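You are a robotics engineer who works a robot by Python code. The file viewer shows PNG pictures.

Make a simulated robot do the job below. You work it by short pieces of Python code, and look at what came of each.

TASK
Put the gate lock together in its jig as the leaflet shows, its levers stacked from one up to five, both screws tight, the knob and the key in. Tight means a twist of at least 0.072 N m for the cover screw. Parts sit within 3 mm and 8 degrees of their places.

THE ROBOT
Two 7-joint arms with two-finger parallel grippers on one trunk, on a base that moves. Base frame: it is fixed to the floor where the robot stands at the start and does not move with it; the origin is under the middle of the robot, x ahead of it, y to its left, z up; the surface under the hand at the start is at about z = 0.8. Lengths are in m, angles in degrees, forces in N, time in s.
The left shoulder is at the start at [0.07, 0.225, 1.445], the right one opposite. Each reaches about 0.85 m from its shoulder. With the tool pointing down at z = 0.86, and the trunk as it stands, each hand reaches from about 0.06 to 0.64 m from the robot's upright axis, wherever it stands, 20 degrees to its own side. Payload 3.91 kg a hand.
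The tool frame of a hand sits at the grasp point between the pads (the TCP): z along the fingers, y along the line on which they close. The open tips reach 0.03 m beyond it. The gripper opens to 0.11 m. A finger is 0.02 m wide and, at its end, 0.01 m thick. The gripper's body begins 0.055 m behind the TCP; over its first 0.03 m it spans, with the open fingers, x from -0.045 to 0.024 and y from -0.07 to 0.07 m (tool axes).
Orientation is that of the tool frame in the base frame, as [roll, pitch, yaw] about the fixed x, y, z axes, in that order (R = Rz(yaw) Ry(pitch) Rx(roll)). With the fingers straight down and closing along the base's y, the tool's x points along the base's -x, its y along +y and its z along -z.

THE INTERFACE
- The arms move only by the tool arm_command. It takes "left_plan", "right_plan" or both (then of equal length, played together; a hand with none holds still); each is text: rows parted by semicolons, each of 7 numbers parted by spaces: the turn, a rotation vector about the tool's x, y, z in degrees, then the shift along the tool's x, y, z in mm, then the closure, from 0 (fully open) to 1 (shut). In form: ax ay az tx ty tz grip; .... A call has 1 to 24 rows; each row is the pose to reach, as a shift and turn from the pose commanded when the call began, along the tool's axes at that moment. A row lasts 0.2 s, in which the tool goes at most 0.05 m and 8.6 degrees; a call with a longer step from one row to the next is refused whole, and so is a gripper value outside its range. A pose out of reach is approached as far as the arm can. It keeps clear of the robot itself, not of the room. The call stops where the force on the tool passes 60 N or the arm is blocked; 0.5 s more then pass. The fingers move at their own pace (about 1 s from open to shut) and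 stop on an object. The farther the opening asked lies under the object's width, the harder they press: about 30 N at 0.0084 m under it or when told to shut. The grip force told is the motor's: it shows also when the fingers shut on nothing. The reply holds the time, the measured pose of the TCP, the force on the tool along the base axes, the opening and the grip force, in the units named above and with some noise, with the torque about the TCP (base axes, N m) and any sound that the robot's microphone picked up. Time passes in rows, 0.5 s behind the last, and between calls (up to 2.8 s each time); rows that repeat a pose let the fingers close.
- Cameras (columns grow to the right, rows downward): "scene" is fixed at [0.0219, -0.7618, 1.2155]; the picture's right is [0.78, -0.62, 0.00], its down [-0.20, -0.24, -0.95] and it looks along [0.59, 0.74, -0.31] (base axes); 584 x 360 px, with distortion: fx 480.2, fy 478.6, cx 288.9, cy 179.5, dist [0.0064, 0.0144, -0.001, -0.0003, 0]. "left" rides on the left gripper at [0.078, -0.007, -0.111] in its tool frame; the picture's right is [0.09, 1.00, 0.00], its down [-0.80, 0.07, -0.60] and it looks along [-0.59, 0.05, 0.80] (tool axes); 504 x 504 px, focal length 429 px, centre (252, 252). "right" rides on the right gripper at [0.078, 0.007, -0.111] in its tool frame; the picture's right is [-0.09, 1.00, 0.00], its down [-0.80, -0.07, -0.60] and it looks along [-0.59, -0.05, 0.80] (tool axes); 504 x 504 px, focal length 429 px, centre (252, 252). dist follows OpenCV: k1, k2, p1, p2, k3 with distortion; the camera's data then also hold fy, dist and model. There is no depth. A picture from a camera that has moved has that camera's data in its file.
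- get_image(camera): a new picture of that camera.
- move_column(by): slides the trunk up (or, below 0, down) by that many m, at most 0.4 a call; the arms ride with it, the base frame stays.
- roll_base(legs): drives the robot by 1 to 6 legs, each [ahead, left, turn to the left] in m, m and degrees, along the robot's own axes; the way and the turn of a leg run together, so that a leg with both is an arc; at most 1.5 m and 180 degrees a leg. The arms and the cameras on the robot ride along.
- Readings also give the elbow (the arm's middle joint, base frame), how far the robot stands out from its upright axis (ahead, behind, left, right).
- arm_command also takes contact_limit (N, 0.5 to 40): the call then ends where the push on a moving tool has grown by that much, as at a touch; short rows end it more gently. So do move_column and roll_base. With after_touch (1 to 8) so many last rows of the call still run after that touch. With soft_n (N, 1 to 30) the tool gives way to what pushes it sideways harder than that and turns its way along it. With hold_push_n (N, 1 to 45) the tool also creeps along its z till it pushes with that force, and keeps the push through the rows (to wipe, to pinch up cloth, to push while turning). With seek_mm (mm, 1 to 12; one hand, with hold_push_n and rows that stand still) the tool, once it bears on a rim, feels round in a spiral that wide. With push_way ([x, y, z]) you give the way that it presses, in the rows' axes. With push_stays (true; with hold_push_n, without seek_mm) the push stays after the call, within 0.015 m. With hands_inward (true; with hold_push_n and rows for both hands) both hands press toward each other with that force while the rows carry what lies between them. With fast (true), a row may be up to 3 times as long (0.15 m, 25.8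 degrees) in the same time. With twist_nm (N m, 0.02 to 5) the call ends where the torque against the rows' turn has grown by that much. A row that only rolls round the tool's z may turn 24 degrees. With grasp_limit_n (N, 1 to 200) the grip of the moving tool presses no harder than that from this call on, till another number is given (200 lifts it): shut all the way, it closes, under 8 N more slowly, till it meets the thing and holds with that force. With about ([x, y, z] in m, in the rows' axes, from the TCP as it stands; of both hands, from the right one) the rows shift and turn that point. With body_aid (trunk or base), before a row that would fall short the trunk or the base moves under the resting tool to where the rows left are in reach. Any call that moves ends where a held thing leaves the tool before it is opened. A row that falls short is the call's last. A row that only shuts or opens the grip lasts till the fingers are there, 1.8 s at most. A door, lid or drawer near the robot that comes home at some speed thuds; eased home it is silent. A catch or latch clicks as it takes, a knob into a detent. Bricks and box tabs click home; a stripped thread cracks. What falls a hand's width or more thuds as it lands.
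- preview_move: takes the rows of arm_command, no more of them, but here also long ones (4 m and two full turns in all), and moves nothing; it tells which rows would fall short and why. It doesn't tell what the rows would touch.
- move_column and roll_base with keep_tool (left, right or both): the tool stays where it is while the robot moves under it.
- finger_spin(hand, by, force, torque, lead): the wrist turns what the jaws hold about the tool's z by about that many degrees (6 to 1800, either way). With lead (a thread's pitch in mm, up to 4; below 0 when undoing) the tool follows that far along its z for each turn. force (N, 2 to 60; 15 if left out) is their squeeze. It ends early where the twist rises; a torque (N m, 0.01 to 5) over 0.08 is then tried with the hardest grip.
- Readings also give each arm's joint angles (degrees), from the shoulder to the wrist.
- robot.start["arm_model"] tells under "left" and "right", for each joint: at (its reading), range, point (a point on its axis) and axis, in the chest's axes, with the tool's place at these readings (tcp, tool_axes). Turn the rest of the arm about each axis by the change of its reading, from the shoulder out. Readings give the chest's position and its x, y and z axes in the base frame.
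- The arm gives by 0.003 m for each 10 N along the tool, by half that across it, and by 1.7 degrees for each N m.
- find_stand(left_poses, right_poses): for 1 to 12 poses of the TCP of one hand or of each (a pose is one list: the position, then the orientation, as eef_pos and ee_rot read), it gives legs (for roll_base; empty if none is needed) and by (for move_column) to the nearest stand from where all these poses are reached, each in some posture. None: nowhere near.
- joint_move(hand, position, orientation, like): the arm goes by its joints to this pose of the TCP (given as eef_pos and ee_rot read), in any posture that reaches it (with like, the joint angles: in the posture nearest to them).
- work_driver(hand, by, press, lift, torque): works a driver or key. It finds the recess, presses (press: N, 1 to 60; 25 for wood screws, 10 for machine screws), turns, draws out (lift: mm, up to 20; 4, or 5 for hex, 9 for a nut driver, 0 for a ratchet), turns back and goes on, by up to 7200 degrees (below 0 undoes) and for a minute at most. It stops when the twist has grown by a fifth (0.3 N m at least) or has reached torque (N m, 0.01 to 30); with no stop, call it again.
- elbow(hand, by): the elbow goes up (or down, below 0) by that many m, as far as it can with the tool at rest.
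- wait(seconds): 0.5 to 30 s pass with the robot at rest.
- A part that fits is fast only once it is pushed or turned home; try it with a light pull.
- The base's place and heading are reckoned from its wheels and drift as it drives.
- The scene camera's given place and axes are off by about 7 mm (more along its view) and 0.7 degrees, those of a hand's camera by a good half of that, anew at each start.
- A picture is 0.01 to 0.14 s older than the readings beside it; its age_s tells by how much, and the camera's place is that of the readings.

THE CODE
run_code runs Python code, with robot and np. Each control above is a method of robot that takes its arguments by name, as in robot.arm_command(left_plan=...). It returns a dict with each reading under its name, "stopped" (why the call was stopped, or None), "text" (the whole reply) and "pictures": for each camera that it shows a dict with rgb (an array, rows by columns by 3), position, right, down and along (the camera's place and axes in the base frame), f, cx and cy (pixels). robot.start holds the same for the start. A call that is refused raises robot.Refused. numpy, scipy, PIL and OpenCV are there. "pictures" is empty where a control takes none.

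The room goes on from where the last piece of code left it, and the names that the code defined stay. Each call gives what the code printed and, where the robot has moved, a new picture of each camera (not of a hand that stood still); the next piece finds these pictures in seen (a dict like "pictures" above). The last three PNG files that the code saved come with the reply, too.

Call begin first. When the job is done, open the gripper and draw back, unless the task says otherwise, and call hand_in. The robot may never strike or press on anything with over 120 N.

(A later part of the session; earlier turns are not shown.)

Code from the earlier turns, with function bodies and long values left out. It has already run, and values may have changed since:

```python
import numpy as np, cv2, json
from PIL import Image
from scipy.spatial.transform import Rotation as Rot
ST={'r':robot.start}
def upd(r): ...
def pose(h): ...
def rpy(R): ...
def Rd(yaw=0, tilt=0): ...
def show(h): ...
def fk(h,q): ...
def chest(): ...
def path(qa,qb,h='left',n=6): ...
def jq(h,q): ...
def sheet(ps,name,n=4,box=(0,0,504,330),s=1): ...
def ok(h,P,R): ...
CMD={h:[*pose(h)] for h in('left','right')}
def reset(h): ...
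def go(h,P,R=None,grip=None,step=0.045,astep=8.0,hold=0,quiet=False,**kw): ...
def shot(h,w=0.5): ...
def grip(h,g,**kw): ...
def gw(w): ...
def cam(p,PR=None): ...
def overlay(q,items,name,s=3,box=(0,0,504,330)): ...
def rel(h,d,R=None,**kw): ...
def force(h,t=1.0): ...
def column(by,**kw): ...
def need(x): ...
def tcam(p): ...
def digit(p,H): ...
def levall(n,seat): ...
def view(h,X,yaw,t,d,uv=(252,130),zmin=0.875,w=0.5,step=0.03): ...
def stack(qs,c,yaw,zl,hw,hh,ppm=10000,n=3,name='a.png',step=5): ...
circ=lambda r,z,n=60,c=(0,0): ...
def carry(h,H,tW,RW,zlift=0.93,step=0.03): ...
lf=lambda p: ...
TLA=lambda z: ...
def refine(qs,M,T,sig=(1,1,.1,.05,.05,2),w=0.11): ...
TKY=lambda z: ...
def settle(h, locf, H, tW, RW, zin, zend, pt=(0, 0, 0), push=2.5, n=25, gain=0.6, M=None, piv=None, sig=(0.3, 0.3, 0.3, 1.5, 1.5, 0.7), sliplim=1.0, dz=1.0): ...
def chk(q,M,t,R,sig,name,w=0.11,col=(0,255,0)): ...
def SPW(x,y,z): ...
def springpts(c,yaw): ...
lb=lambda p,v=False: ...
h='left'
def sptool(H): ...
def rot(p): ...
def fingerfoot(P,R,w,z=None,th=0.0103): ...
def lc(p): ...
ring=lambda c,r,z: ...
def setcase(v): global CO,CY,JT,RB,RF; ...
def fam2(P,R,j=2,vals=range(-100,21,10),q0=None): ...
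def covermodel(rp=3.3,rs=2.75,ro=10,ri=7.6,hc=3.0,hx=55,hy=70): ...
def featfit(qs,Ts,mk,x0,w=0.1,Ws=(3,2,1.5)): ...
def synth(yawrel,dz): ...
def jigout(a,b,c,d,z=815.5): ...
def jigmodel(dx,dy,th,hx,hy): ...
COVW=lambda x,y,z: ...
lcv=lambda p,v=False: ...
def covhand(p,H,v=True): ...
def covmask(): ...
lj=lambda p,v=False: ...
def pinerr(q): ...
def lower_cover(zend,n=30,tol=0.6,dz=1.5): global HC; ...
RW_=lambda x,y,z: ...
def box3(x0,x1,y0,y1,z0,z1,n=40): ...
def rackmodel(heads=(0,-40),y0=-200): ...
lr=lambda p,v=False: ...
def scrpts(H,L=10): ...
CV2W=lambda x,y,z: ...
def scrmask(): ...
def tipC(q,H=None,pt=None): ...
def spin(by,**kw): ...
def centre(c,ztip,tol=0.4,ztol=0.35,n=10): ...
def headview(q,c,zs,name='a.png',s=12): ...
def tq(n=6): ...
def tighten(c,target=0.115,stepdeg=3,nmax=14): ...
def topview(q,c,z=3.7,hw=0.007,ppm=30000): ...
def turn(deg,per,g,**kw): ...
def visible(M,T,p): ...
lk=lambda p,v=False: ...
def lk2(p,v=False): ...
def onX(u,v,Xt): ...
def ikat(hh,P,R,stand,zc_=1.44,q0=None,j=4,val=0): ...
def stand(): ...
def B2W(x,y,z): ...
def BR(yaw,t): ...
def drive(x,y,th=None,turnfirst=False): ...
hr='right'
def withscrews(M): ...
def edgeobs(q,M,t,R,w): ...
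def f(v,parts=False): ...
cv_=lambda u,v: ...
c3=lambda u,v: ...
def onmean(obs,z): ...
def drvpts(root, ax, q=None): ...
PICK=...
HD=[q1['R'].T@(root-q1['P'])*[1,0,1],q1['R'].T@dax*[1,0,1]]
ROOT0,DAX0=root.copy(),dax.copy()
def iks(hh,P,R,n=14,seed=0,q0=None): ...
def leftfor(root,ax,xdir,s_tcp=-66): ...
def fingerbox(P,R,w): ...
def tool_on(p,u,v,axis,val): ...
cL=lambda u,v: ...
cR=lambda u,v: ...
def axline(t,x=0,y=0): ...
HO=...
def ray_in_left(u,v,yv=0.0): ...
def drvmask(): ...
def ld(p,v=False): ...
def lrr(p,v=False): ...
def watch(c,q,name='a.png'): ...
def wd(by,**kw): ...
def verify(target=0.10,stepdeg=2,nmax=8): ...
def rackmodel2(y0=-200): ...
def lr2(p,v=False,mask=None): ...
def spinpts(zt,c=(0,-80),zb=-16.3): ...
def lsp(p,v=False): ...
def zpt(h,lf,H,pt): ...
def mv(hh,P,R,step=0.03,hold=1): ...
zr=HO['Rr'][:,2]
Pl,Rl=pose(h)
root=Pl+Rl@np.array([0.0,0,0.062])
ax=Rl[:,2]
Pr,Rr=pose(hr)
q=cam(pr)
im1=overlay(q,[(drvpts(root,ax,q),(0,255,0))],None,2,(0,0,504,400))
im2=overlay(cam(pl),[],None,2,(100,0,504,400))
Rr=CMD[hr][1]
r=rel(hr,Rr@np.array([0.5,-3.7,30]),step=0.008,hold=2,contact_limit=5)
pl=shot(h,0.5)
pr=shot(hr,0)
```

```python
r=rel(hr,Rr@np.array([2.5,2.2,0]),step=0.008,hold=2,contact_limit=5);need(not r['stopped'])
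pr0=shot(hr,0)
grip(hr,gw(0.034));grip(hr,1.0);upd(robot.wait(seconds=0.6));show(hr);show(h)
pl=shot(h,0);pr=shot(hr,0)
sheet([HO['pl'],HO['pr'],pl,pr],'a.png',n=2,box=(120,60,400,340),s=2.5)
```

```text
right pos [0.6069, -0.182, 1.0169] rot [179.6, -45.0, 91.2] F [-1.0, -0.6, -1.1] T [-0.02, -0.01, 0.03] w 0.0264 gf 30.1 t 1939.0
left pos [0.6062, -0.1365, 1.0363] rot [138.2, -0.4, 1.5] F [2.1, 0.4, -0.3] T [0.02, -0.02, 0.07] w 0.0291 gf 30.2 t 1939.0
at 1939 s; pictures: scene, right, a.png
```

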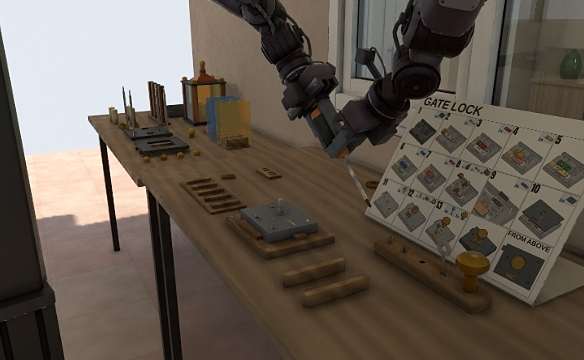

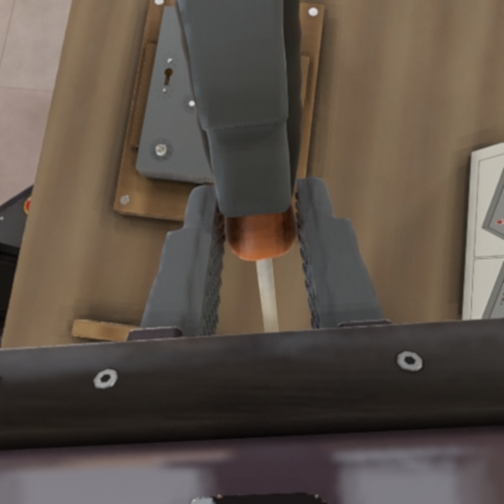

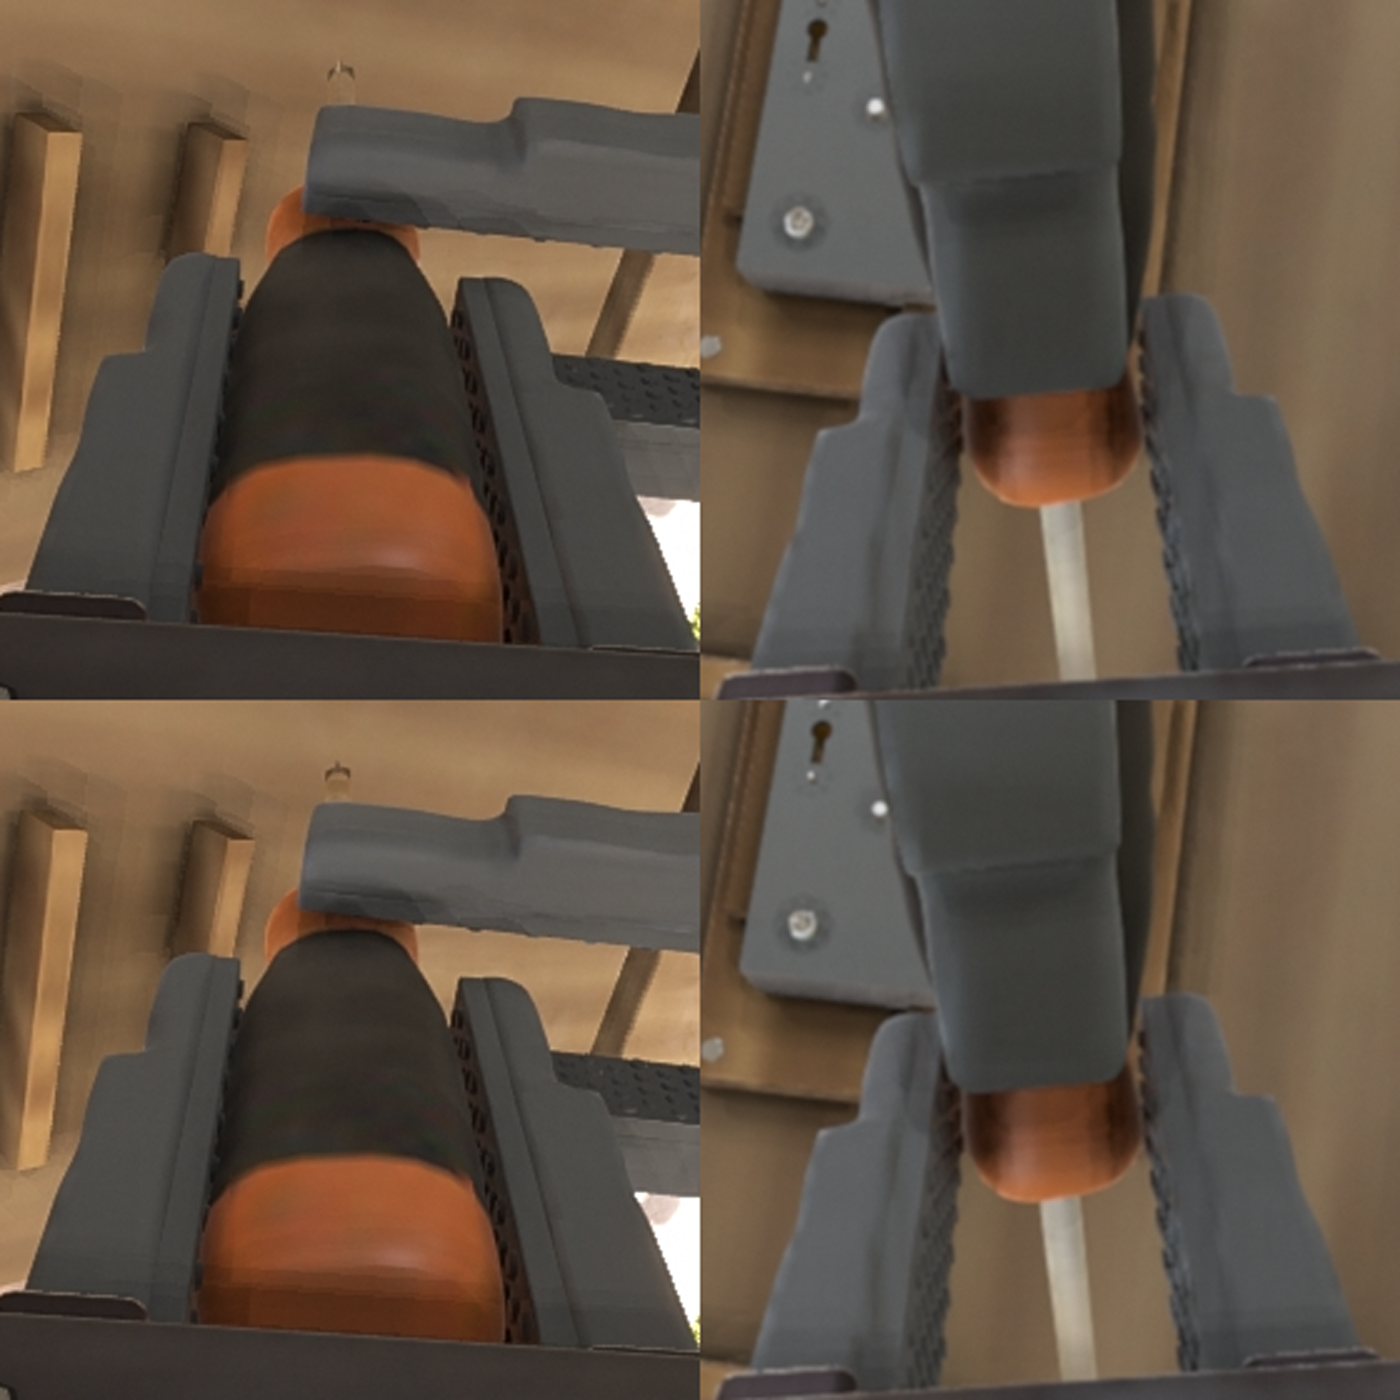

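```python
grip(h,gw(0.044));upd(robot.wait(seconds=0.6));show(hr);show(h)
Rl=CMD[h][1];r=rel(h,Rl@np.array([0,0,-90]),step=0.015,hold=1,contact_limit=5);need(not r['stopped'] and not r['short']);show(h)
pr=shot(hr,0.5);show(hr);PRD=pr
tq_=tcam(pr);overlay(tq_,[(drvpts(HD[0],HD[1],tq_),(0,255,0))],'a.png',2,(0,0,504,400));
```

```text
right pos [0.6072, -0.1819, 1.0167] rot [179.6, -45.1, 91.2] F [-0.2, 0.6, 0.5] T [0.0, 0.03, 0.01] w 0.0264 gf 30.2 t 1940.5
left pos [0.6057, -0.1342, 1.036] rot [138.2, -0.3, 0.9] F [-0.6, 0.0, 0.2] T [0.0, 0.03, -0.02] w 0.0438 gf 0.1 t 1940.5
left pos [0.6045, -0.0762, 1.1033] rot [138.3, -0.4, 1.0] F [0.6, 0.2, 0.7] T [0.0, 0.01, 0.0] w 0.0438 gf 0.1 t 1944.5
right pos [0.6067, -0.1819, 1.0166] rot [179.7, -45.0, 91.3] F [0.2, 0.6, 0.4] T [0.0, 0.0, -0.01] w 0.0264 gf 29.7 t 1945.0
at 1945 s; pictures: scene, left, a.png
```

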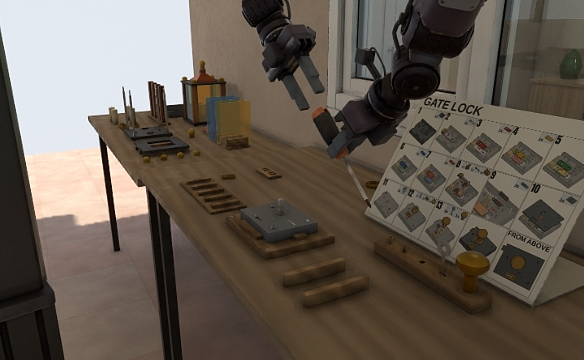

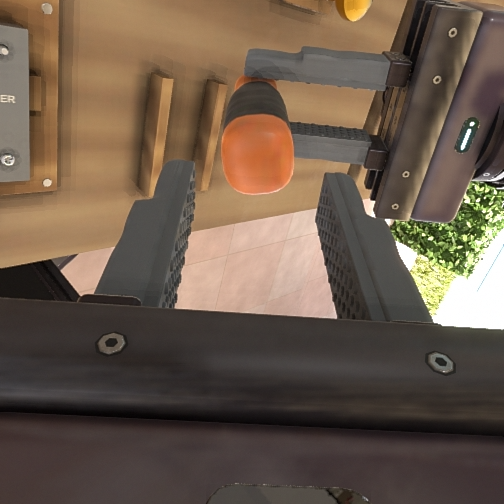

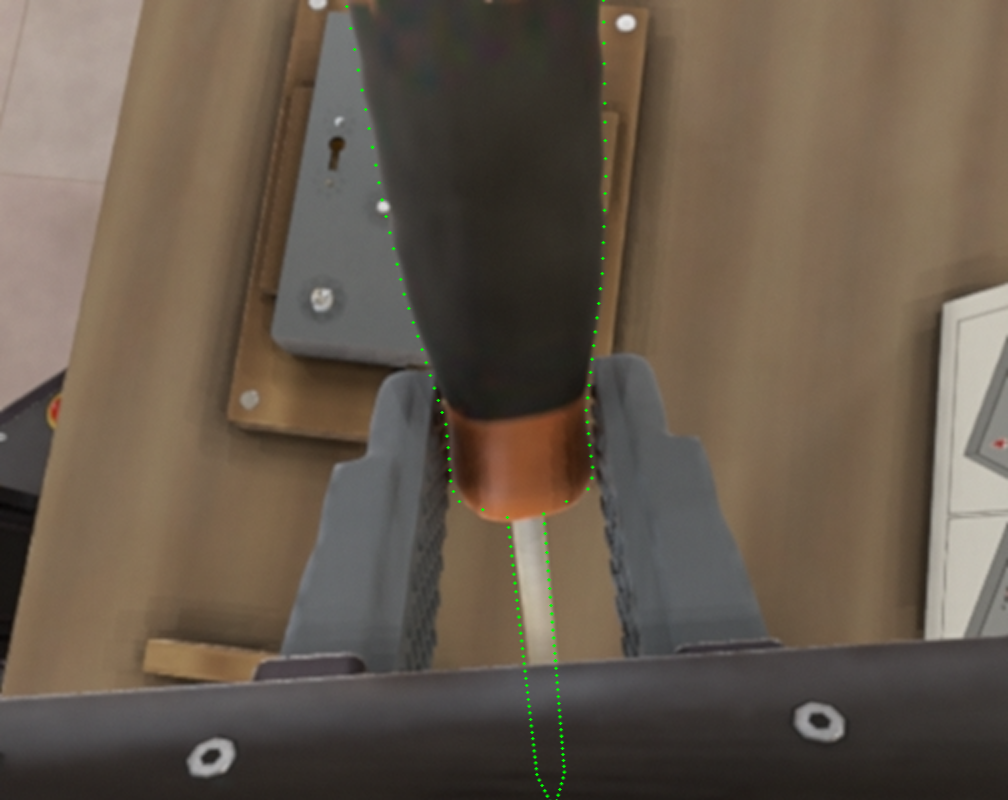

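```python
mv(h,np.array([0.58,0.10,1.10]),BR(180,0))
mv(h,np.array([0.55,0.15,1.08]),BR(105,0))
mv(h,B2W(0.38,0.28,1.07),BR(30,0));grip(h,0.0)
mv(hr,np.array([0.57,-0.24,1.05]),BR(265,-15),step=0.02)
mv(hr,np.array([0.55,-0.26,1.05]),BR(195,0),step=0.02)
mv(hr,np.array([0.54,-0.26,1.04]),BR(125,0),step=0.02)
print(ST['all']['right_grip_width'])
```

```text
left [0.5805, 0.1033, 1.099] [93.2, 52.3, -110.5, 112.7, -72.4, -5.2, -31.0] [0.0, 0.5, -0.3]
left [0.549, 0.1508, 1.0779] [95.8, 61.7, -118.9, 116.8, -67.2, -8.1, -112.4] [-0.6, -0.1, -0.1]
left hand would fall short: row 9, 10 (row 9: joint 3, 7 at its end (1 is at the shoulder); short by 0.002 m and 4.0 degrees; another posture of the arm reaches the last pose; with body_aid the robot looks for a place from which the rows are in reach)
Traceback (most recent call last):
  File "code225", line 3, in <module>
    mv(h,B2W(0.38,0.28,1.07),BR(30,0));grip(h,0.0)
    ~~^^^^^^^^^^^^^^^^^^^^^^^^^^^^^^^^
  File "code219", line 2, in mv
    need(ok(hh,P,R));r=go(hh,P,R,step=step,hold=hold,quiet=True);need(not r['stopped'] and not r['short']);a=ST['all'];print(hh,a[hh+'_eef_pos'],a[hh+'_joint angles'],a[hh+'_wrist_force']);return r
    ~~~~^^^^^^^^^^^^
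  File "code49", line 6, in need
    if not x: raise RuntimeError('abort')
              ^^^^^^^^^^^^^^^^^^^^^^^^^^^
RuntimeError: abort
at 1950 s; pictures: scene, left
```

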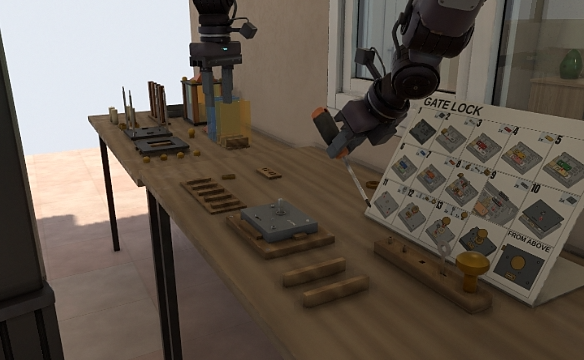

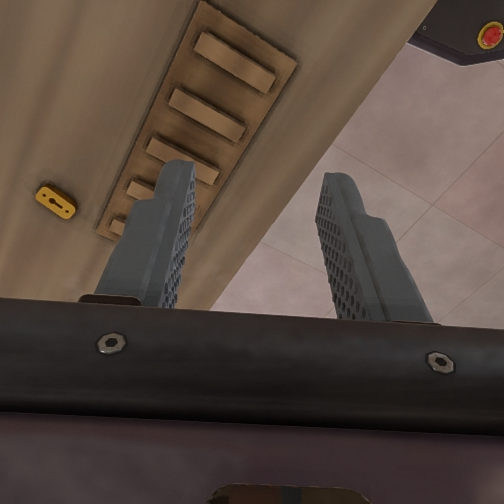

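```python
qa=np.array(ST['all']['left_joint angles']);c,C=chest()
QL=np.array([-18,14,-5,124,0,-80,0.]);P,R,_,_=fk('left',QL);print(c+C@P,rpy(C@R))
path(qa,QL,'left',9)
```

```text
[0.5929 0.1314 1.0633] [167.2025  23.9115 166.291 ]
[  96.   62. -119.  117.  -67.   -8. -112.] [0.55 0.15 1.08] z [ 0. -0. -1.] elbow [0.39 0.36 1.45]
[  82.   56. -105.  118.  -59.  -17.  -98.] [0.58 0.05 1.07] z [ 0.17 -0.17 -0.97] elbow [0.41 0.34 1.41]
[ 67.  50. -90. 119. -50. -26. -84.] [ 0.59 -0.05  1.09] z [ 0.3  -0.37 -0.88] elbow [0.42 0.32 1.37]
[ 53.  44. -76. 120. -42. -35. -70.] [ 0.6  -0.12  1.13] z [ 0.43 -0.52 -0.74] elbow [0.42 0.3  1.31]
[ 39.  38. -62. 120. -34. -44. -56.] [ 0.63 -0.16  1.17] z [ 0.57 -0.56 -0.6 ] elbow [0.39 0.28 1.26]
[ 25.  32. -48. 121. -25. -53. -42.] [ 0.66 -0.14  1.2 ] z [ 0.7  -0.48 -0.54] elbow [0.35 0.25 1.21]
[ 10.  26. -33. 122. -17. -62. -28.] [ 0.68 -0.07  1.19] z [ 0.76 -0.29 -0.58] elbow [0.3  0.23 1.18]
[ -4.  20. -19. 123.  -8. -71. -14.] [0.66 0.02 1.13] z [ 0.68 -0.07 -0.73] elbow [0.23 0.2  1.16]
[-18.  14.  -5. 124.   0. -80.   0.] [0.59 0.13 1.06] z [ 0.44  0.12 -0.89] elbow [0.16 0.17 1.16]
at 1950 s; pictures: none, as the robot has not moved
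```

```python
mv(hr,np.array([0.57,-0.26,1.05]),BR(265,-15),step=0.02)
mv(hr,np.array([0.55,-0.29,1.05]),BR(195,0),step=0.02)
mv(hr,np.array([0.54,-0.30,1.04]),BR(125,0),step=0.02)
mv(hr,B2W(0.40,-0.20,1.02),BR(55,8),step=0.02)
print(ST['all']['right_grip_width'])
q0=qa;W=[]
for j3,yaw,t in ((-95,80,3),(-70,55,8),(-45,35,12),(-20,15,18),(-5,0,22)):
    q0,e=ikat('left',np.array([0.58,0.17,1.08]),BR(yaw,t),stand(),zc_=c[2],q0=q0,j=2,val=j3);print(q0,e);W.append(q0)
for a,b in zip([qa]+W[:-1],W): path(a,b,'left',3)
```

```text
right [0.5684, -0.2625, 1.0455] [93.7, 48.0, -124.7, 113.5, -45.2, -4.2, -114.6] [0.6, 0.8, -0.6]
right [0.5467, -0.2915, 1.0448] [87.8, 44.2, -116.1, 114.4, -65.0, -12.8, -37.4] [0.2, -0.8, -1.0]
right [0.5396, -0.3002, 1.0361] [81.9, 48.2, -110.5, 114.8, -67.6, -15.7, 29.4] [-0.1, -0.2, -1.1]
right [0.5693, -0.3158, 1.0162] [72.1, 55.7, -102.8, 110.4, -58.2, -18.3, 84.2] [0.4, 0.2, -0.2]
0.0264
[  77.8   60.4  -95.   107.4  -78.7  -12.7 -143.6] 0.0
[  66.3   60.2  -81.6  109.6  -84.   -22.7 -166.9] 0.09
[ 116.2   46.3 -147.   117.6  -51.3  -12.  -172. ] 5.53
[ 115.4   36.5 -147.   124.   -52.8  -23.6 -172. ] 57.97
[ 114.3   29.5 -147.   129.2  -54.8  -33.2 -172. ] 96.74
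[  96.   62. -119.  117.  -67.   -8. -112.] [0.55 0.15 1.08] z [ 0. -0. -1.] elbow [0.39 0.36 1.45]
[  87.   61. -107.  112.  -73.  -10. -128.] [0.57 0.16 1.08] z [ 0.01  0.03 -1.  ] elbow [0.39 0.36 1.43]
[  78.   60.  -95.  107.  -79.  -13. -144.] [0.58 0.17 1.08] z [ 0.01  0.05 -1.  ] elbow [0.39 0.36 1.41]
[  78.   60.  -95.  107.  -79.  -13. -144.] [0.58 0.17 1.08] z [ 0.01  0.05 -1.  ] elbow [0.39 0.36 1.41]
[  72.   60.  -88.  108.  -81.  -18. -155.] [0.58 0.17 1.08] z [ 0.04  0.08 -1.  ] elbow [0.39 0.36 1.4 ]
[  66.   60.  -82.  110.  -84.  -23. -167.] [0.58 0.17 1.08] z [ 0.08  0.11 -0.99] elbow [0.39 0.36 1.38]
[  66.   60.  -82.  110.  -84.  -23. -167.] [0.58 0.17 1.08] z [ 0.08  0.11 -0.99] elbow [0.39 0.36 1.38]
[  91.   53. -114.  114.  -68.  -17. -169.] [0.59 0.12 1.07] z [ 0.14  0.08 -0.99] elbow [0.43 0.34 1.44]
[ 116.   46. -147.  118.  -51.  -12. -172.] [0.58 0.16 1.08] z [ 0.17  0.13 -0.98] elbow [0.43 0.32 1.53]
[ 116.   46. -147.  118.  -51.  -12. -172.] [0.58 0.16 1.08] z [ 0.17  0.13 -0.98] elbow [0.43 0.32 1.53]
[ 116.   41. -147.  121.  -52.  -18. -172.] [0.58 0.15 1.08] z [ 0.23  0.18 -0.96] elbow [0.45 0.3  1.53]
[ 115.   36. -147.  124.  -53.  -24. -172.] [0.57 0.13 1.08] z [ 0.3   0.21 -0.93] elbow [0.46 0.28 1.54]
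[ 115.   36. -147.  124.  -53.  -24. -172.] [0.57 0.13 1.08] z [ 0.3   0.21 -0.93] elbow [0.46 0.28 1.54]
[ 115.   33. -147.  127.  -54.  -28. -172.] [0.57 0.12 1.09] z [ 0.36  0.22 -0.91] elbow [0.47 0.26 1.54]
[ 114.   30. -147.  129.  -55.  -33. -172.] [0.56 0.11 1.09] z [ 0.41  0.22 -0.88] elbow [0.48 0.25 1.54]
at 1959 s; pictures: scene, right
```

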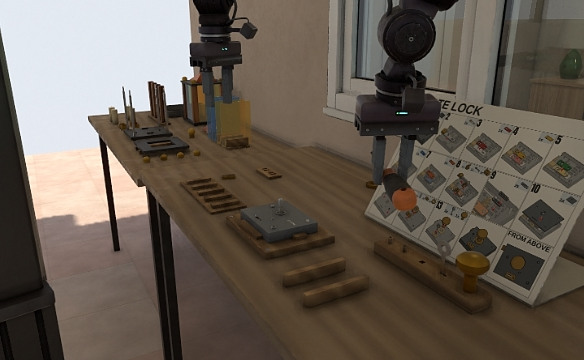

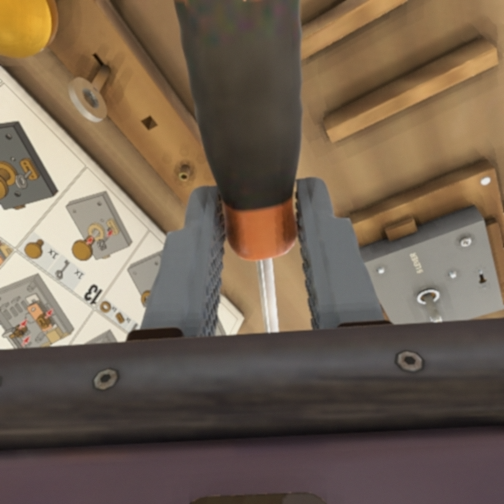

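```python
q0=qa;W=[]
for j3,yaw,t in ((-100,170,0),(-75,230,0),(-50,285,5),(-25,330,12),(-5,360,22)):
    q0,e=ikat('left',np.array([0.58,0.17,1.07]),BR(yaw,t),stand(),zc_=c[2],q0=q0,j=2,val=j3);print(q0,e);W.append(q0)
for a,b in zip([qa]+W[:-1],W): path(a,b,'left',3)
```

```text
[  80.3   61.3 -100.   106.4  -73.5   -9.5  -55.9] 0.0
[ 60.6  61.  -75.  104.7 -82.7 -16.1   0.9] 0.0
[ 45.2  61.8 -56.2 104.7 -84.  -17.4  50.1] 0.05
[ 18.2  58.1 -25.5 110.6 -84.  -29.8  88. ] 0.0
[ -1.3  46.   -5.  118.1 -81.2 -50.8 106.4] 0.0
[  96.   62. -119.  117.  -67.   -8. -112.] [0.55 0.15 1.08] z [ 0. -0. -1.] elbow [0.39 0.36 1.45]
[  88.   62. -109.  112.  -70.   -9.  -84.] [0.57 0.16 1.07] z [ 0.01  0.   -1.  ] elbow [0.39 0.36 1.44]
[  80.   61. -100.  106.  -74.  -10.  -56.] [0.58 0.17 1.07] z [-0. -0. -1.] elbow [0.39 0.36 1.42]
[  80.   61. -100.  106.  -74.  -10.  -56.] [0.58 0.17 1.07] z [-0. -0. -1.] elbow [0.39 0.36 1.42]
[ 70.  61. -88. 106. -78. -13. -28.] [0.59 0.16 1.07] z [ 0. -0. -1.] elbow [0.38 0.36 1.39]
[ 61.  61. -75. 105. -83. -16.   1.] [0.58 0.17 1.07] z [-0. -0. -1.] elbow [0.38 0.36 1.37]
[ 61.  61. -75. 105. -83. -16.   1.] [0.58 0.17 1.07] z [-0. -0. -1.] elbow [0.38 0.36 1.37]
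[ 53.  61. -66. 105. -83. -17.  26.] [0.58 0.17 1.07] z [ 0.01 -0.05 -1.  ] elbow [0.36 0.36 1.36]
[ 45.  62. -56. 105. -84. -17.  50.] [0.58 0.17 1.07] z [ 0.02 -0.08 -1.  ] elbow [0.35 0.36 1.34]
[ 45.  62. -56. 105. -84. -17.  50.] [0.58 0.17 1.07] z [ 0.02 -0.08 -1.  ] elbow [0.35 0.36 1.34]
[ 32.  60. -41. 108. -84. -24.  69.] [0.59 0.16 1.07] z [ 0.1  -0.11 -0.99] elbow [0.33 0.36 1.32]
[ 18.  58. -26. 111. -84. -30.  88.] [0.58 0.17 1.07] z [ 0.18 -0.1  -0.98] elbow [0.3  0.35 1.3 ]
[ 18.  58. -26. 111. -84. -30.  88.] [0.58 0.17 1.07] z [ 0.18 -0.1  -0.98] elbow [0.3  0.35 1.3 ]
[  8.  52. -15. 114. -83. -40.  97.] [0.59 0.16 1.07] z [ 0.29 -0.07 -0.95] elbow [0.28 0.34 1.26]
[ -1.  46.  -5. 118. -81. -51. 106.] [0.58 0.17 1.07] z [ 0.37  0.   -0.93] elbow [0.25 0.32 1.24]
at 1959 s; pictures: none, as the robot has not moved
```

```python
path(W[4],QL,'left',5)
for q_ in (W[1],W[3],W[4],QL):
    need(jq('left',np.array(q_)))
upd(robot.wait(seconds=0.5));reset('left');reset('right');grip(h,0.0);show(h);show(hr)
print(ST['all']['stands out ahead, behind, left, right'] if 'stands out ahead, behind, left, right' in ST['all'] else [k for k in ST['all']])
print(PICK['stand'],PICK['chest'],PICK['q'],PICK['P'],ROOT0)
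```

```text
[ -1.  46.  -5. 118. -81. -51. 106.] [0.58 0.17 1.07] z [ 0.37  0.   -0.93] elbow [0.25 0.32 1.24]
[ -5.  38.  -5. 120. -61. -58.  80.] [0.62 0.13 1.08] z [ 0.52 -0.02 -0.85] elbow [0.23 0.29 1.21]
[-10.  30.  -5. 121. -41. -65.  53.] [0.63 0.12 1.08] z [ 0.59  0.03 -0.81] elbow [0.21 0.25 1.19]
[-14.  22.  -5. 123. -20. -73.  27.] [0.63 0.12 1.08] z [ 0.55  0.1  -0.83] elbow [0.19 0.21 1.17]
[-18.  14.  -5. 124.   0. -80.   0.] [0.59 0.13 1.06] z [ 0.44  0.12 -0.89] elbow [0.16 0.17 1.16]
None [61.4, 61.7, -75.4, 105.8, -82.8, -15.5, 1.4] [0.5846, 0.1687, 1.0728]
None [28.0, 65.4, -39.8, 112.5, -76.7, -24.0, 91.1] [0.5841, 0.1679, 1.0724]
None [2.4, 56.2, -14.3, 119.7, -74.1, -45.5, 111.6] [0.5849, 0.1666, 1.0712]
None [-17.9, 13.9, -2.2, 124.3, -11.9, -80.3, 9.4] [0.5937, 0.1292, 1.0662]
left pos [0.5935, 0.1306, 1.0659] rot [167.4, 24.0, 166.2] F [0.2, -0.7, -0.5] T [-0.01, 0.0, -0.01] w 0.11 gf 0.1 t 1970.8
right pos [0.5692, -0.3154, 1.0163] rot [180.0, 8.2, -123.9] F [-0.2, 0.3, -0.7] T [0.0, -0.02, 0.01] w 0.0264 gf 30.5 t 1970.8
['stopped', 'text', 'clock', 'left_eef_pos', 'left_ee_rot', 'left_wrist_force', 'left_torque', 'left_grip_width', 'left_grip_force', 'left_joint angles', 'left_elbow', 'right_eef_pos', 'right_ee_rot', 'right_wrist_force', 'right_torque', 'right_grip_width', 'right_grip_force', 'right_joint angles', 'right_elbow', 'trunk travel left (down, up)', 'robot x, y, heading', 'stands out', 'chest position', 'chest axes', 'arm_model', "right joints allow a turn about the tool's z of", 'right hand out of reach, approached as far as the arm can', "left joints allow a turn about the tool's z of", 'stops so far', 'left hand out of reach, approached as far as the arm can', 'stopped in row 2 (left hand)', 'stopped in row 8 (left hand)', 'the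 right upper arm leant on something, up to 12 N', 'stopped in row 3 (left hand)', 'stopped in row 4 (left hand)', 'stopped in row 6 (left hand)', 'fingers rolled', 'strokes', 'turned', 'right_mean force', 'left_mean force']
[ 0.3018  0.0678 46.2   ] [0.3035, 0.0666, 1.404] [65.8, 19.7, -126.5, 29.0, -44.9, 22.2, 77.9] [0.9335 0.2436 0.8354] [0.9339 0.2586 0.8135]
at 1971 s; pictures: scene, left
```

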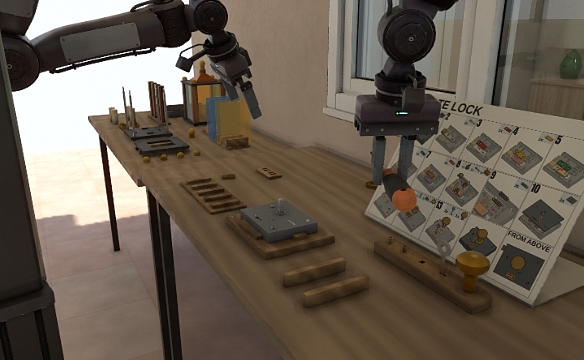

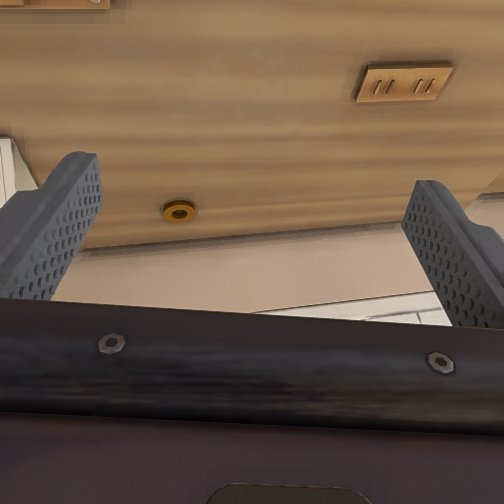

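```python
STAND_LOCK=stand().copy()
r=drive(0.17,-0.03,46.2);need(not r['stopped'])
r=drive(0.302,0.068);need(not r['stopped']);print(stand());show(hr);show(h)
```

```text
[[0.00431330079226069, 0.08994334570314516, 0], [0, 0, 45.300000000000004]] None [0.1722, -0.0309, 45.0]
[[0.16171532085736343, -0.021849599538664326, 0]] None [0.3003, 0.0645, 45.2]
[ 0.3004  0.0646 45.2   ]
right pos [0.7246, 0.2084, 1.0167] rot [-180.0, 8.2, -80.0] F [-0.3, -0.6, -0.6] T [0.0, 0.0, 0.03] w 0.0264 gf 29.8 t 1977.9
left pos [0.4319, 0.5462, 1.0671] rot [167.5, 24.0, -149.9] F [-0.2, 0.1, 0.1] T [0.02, 0.02, 0.0] w 0.11 gf 0.1 t 1977.9
at 1978 s; pictures: scene, right, left
```

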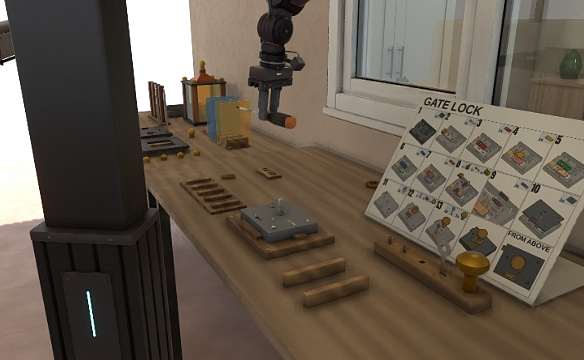

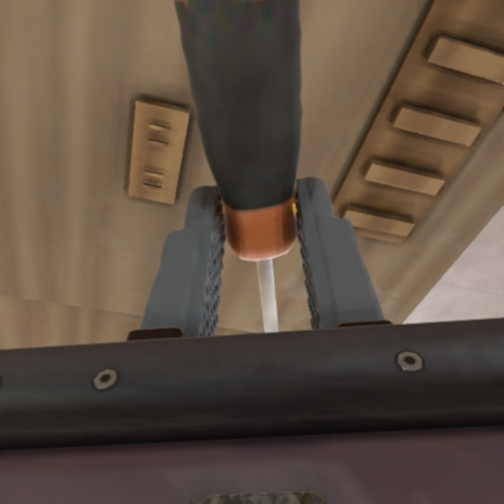

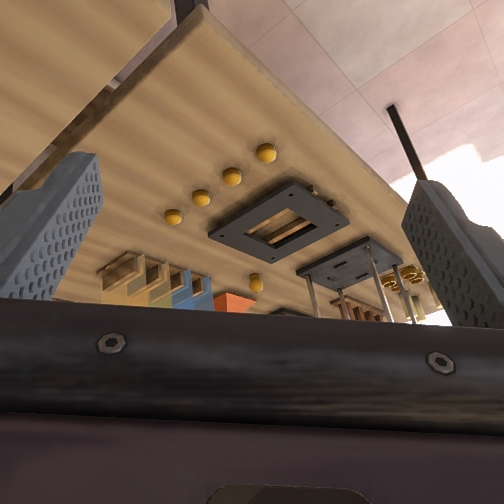

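```python
column(-0.039)
mv(hr,np.array([0.83,0.23,0.96]),Rd(90,3),step=0.025)
need(ok(hr,PICK['P'],PICK['R']))
mv(hr,PICK['P']+[-0.002,0,0.05],PICK['R'],step=0.02,hold=2)
pr=shot(hr,0.5);sheet([PICK['pic'],pr],'a.png',n=2,box=(0,0,504,400),s=1.8)
```

```text
None [0.3038, 0.0693, 1.4093] [-0.903, 0.037]
right [0.8286, 0.2307, 0.9632] [73.5, 47.9, -100.5, 86.3, -63.3, -9.1, 81.8] [0.4, -0.4, -1.1]
right [0.9303, 0.2443, 0.8867] [67.3, 27.6, -104.2, 39.7, -58.6, 4.9, 65.9] [1.0, -0.3, -0.6]
at 1984 s; pictures: scene, right, left, a.png
```

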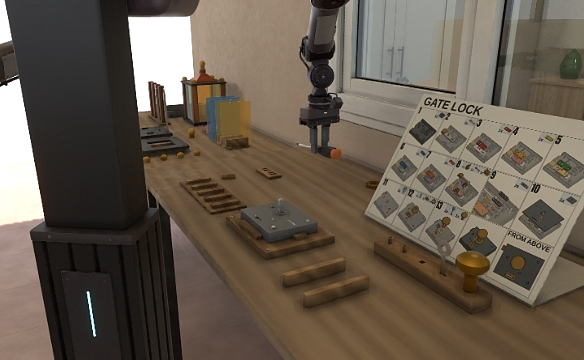

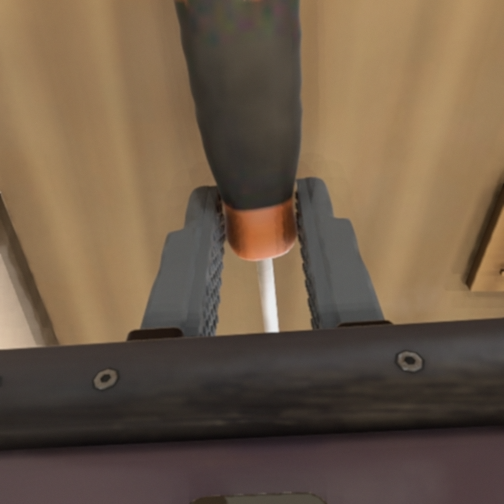

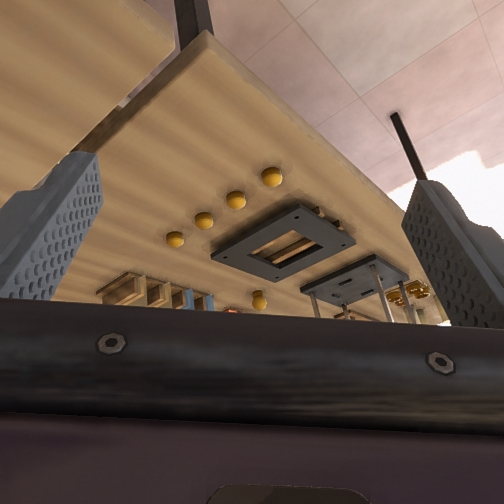

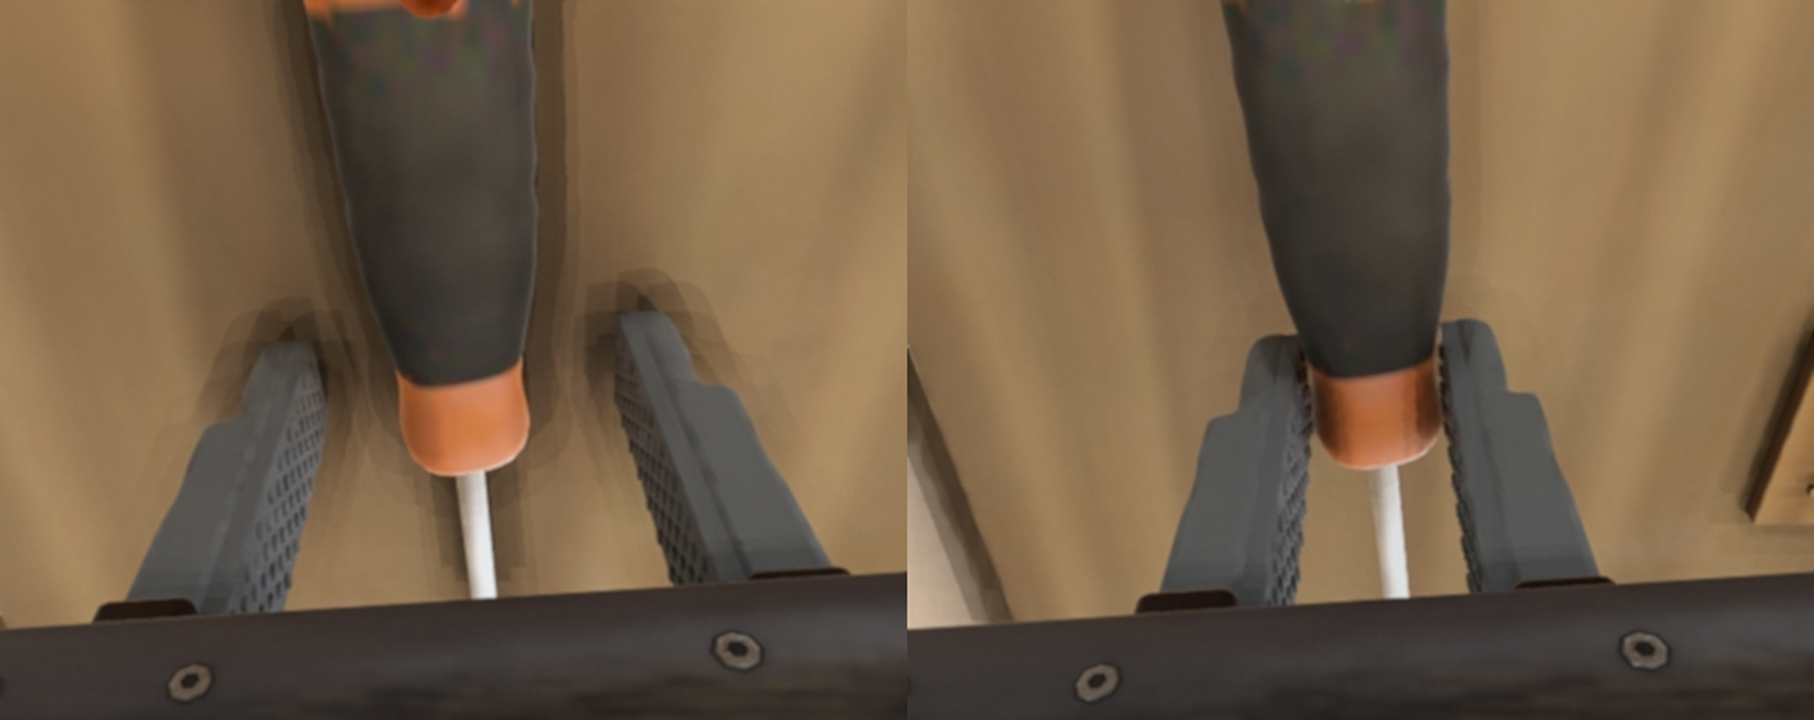

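```python
r=go(hr,PICK['P']+[0,0,0.008],PICK['R'],step=0.01,hold=2,quiet=True);need(not r['stopped'] and not r['short']);show(hr)
r=go(hr,PICK['P']+[0,0,-0.003],PICK['R'],step=0.001,hold=1,contact_limit=2.5);print(force(hr,0.6));show(hr)
pr=shot(hr,0);sheet([PICK['pic'],pr],'a.png',n=2,box=(0,0,504,400),s=1.8)
```

```text
right pos [0.9325, 0.2433, 0.8464] rot [-179.8, -0.1, -94.9] F [-0.1, -0.2, -1.2] T [-0.02, -0.02, 0.0] w 0.0264 gf 30.3 t 1985.7
right pos [0.9337, 0.2472, 0.835] rot [-179.9, -0.2, -94.9] F [-0.3, -0.2, -1.3] T [0.03, 0.03, 0.0] w 0.0264 gf 30.2 t 1988.6
[ 0.2  0.1 -0.5]
right pos [0.9335, 0.2474, 0.835] rot [-179.9, -0.2, -94.9] F [0.2, 0.1, -0.5] T [0.02, 0.04, 0.04] w 0.0264 gf 29.3 t 1989.2
at 1989 s; pictures: scene, right, a.png
```

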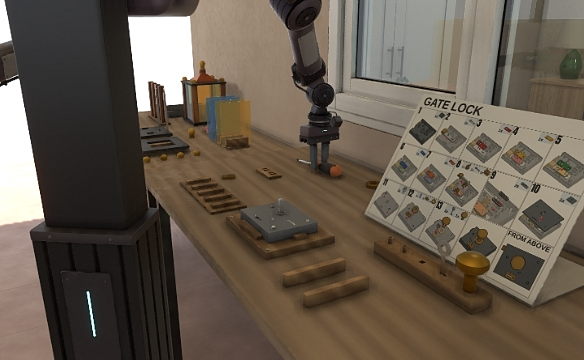

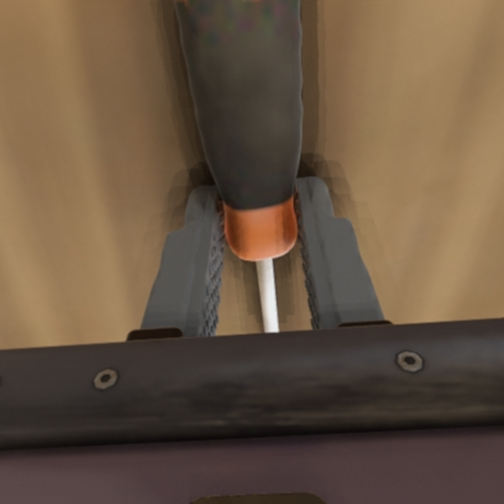

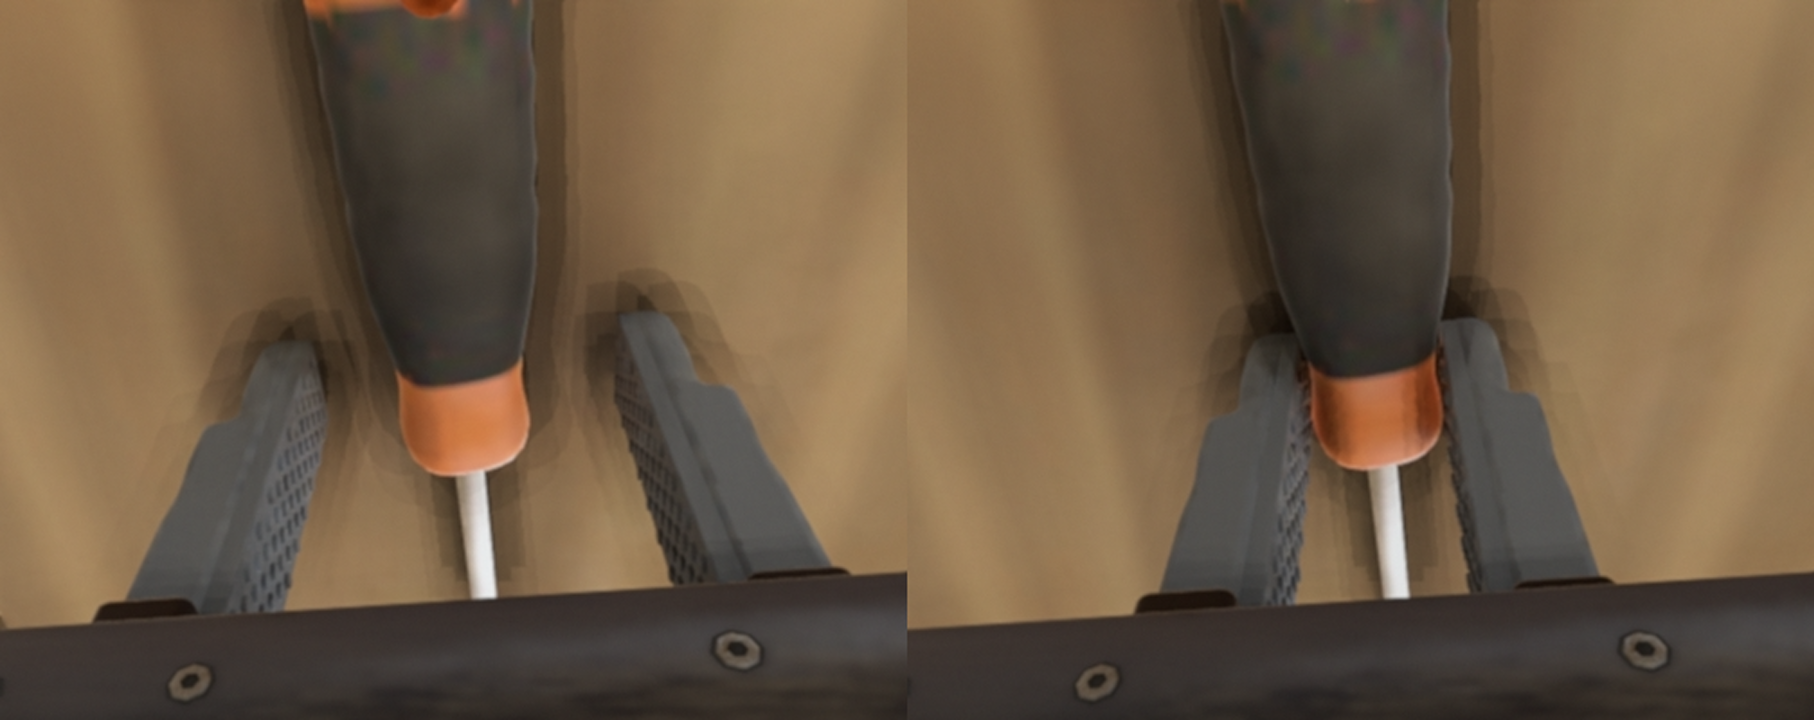

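```python
r=rel(hr,(0,0,-1.5),step=0.0005,hold=2,contact_limit=2.5);print(force(hr,0.6));show(hr)
grip(hr,gw(0.031));upd(robot.wait(seconds=0.5));grip(hr,gw(0.05));upd(robot.wait(seconds=0.5));p1=shot(hr,0)
reset(hr);rel(hr,(-3,0,55),step=0.012,hold=2);p2=shot(hr,0.5);show(hr)
sheet([PICK['pic'],p1,p2],'a.png',n=3,box=(0,0,504,400),s=1.3)
```

```text
[0.1 0.7 0.9]
right pos [0.9334, 0.2467, 0.8349] rot [-179.9, -0.2, -94.9] F [0.1, 0.7, 0.9] T [-0.01, 0.0, -0.05] w 0.0264 gf 30.0 t 1990.9
right pos [0.9289, 0.2447, 0.8884] rot [179.9, -0.3, -94.9] F [0.9, 0.6, 1.4] T [0.02, -0.01, 0.02] w 0.0505 gf 0.1 t 1995.6
at 1996 s; pictures: scene, right, a.png
```

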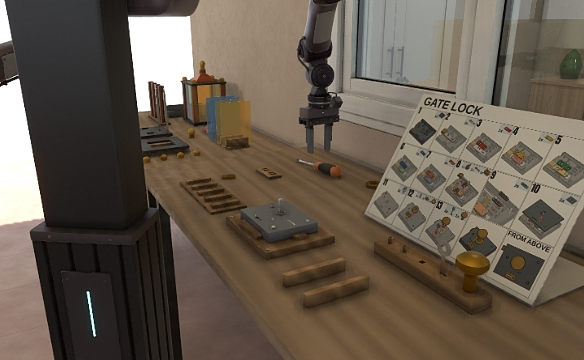

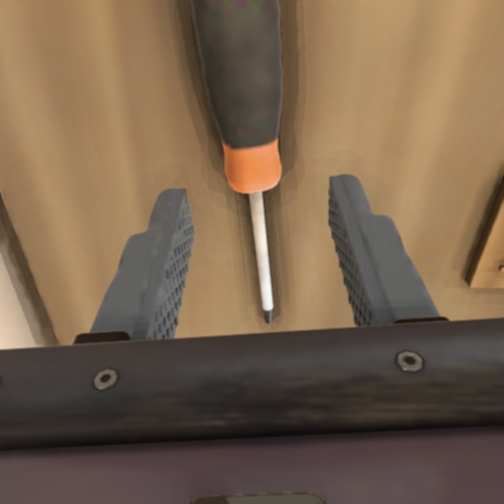

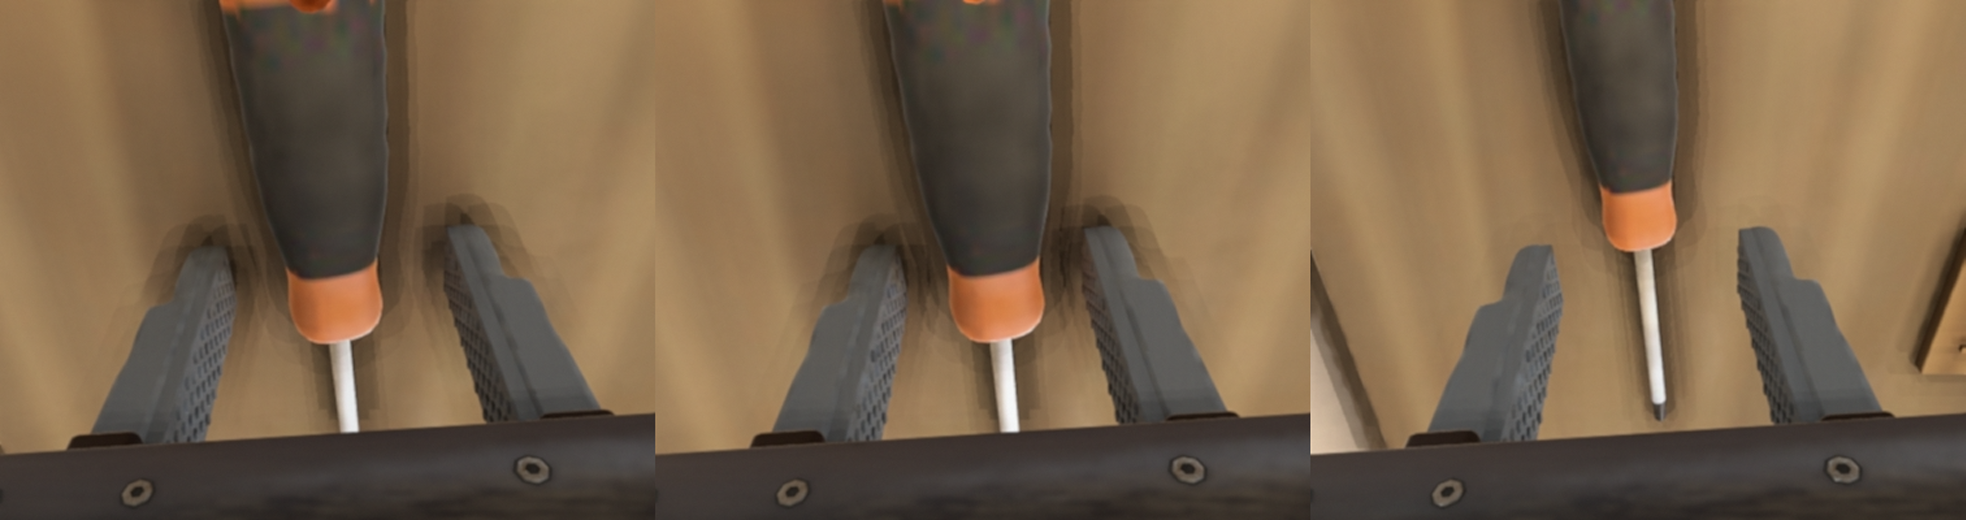

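```python
grip(hr,gw(0.08))
mv(hr,np.array([0.88,0.20,0.93]),Rd(70,5),step=0.025)
ROSE0=np.array([0.95,0.045,0.803])
PR_=[]
for yaw,t,d in ((45,12,0.22),(10,15,0.21)):
    p=view(hr,ROSE0,yaw,t,d,uv=(252,170),zmin=0.86);print(ST['all']['right_eef_pos'],ST['all']['right_joint angles'],ST['all']['right_elbow'])
    if p is not None:PR_.append(p)
sheet(PR_,'a.png',n=2,box=(0,0,504,340),s=1.9)
```

```text
right [0.8808, 0.1996, 0.9305] [71.4, 50.3, -103.9, 78.5, -54.8, -6.5, 92.4] [-1.1, -0.5, 0.1]
[0.9243, 0.0205, 0.8855] [58.4, 73.4, -104.8, 83.6, -32.2, -6.2, 98.7] [0.7703, -0.183, 1.3514]
[0.9182, 0.0393, 0.8749] [55.5, 69.1, -101.6, 85.3, -34.6, -19.5, 136.4] [0.7765, -0.1645, 1.3316]
at 2002 s; pictures: scene, right, a.png
```

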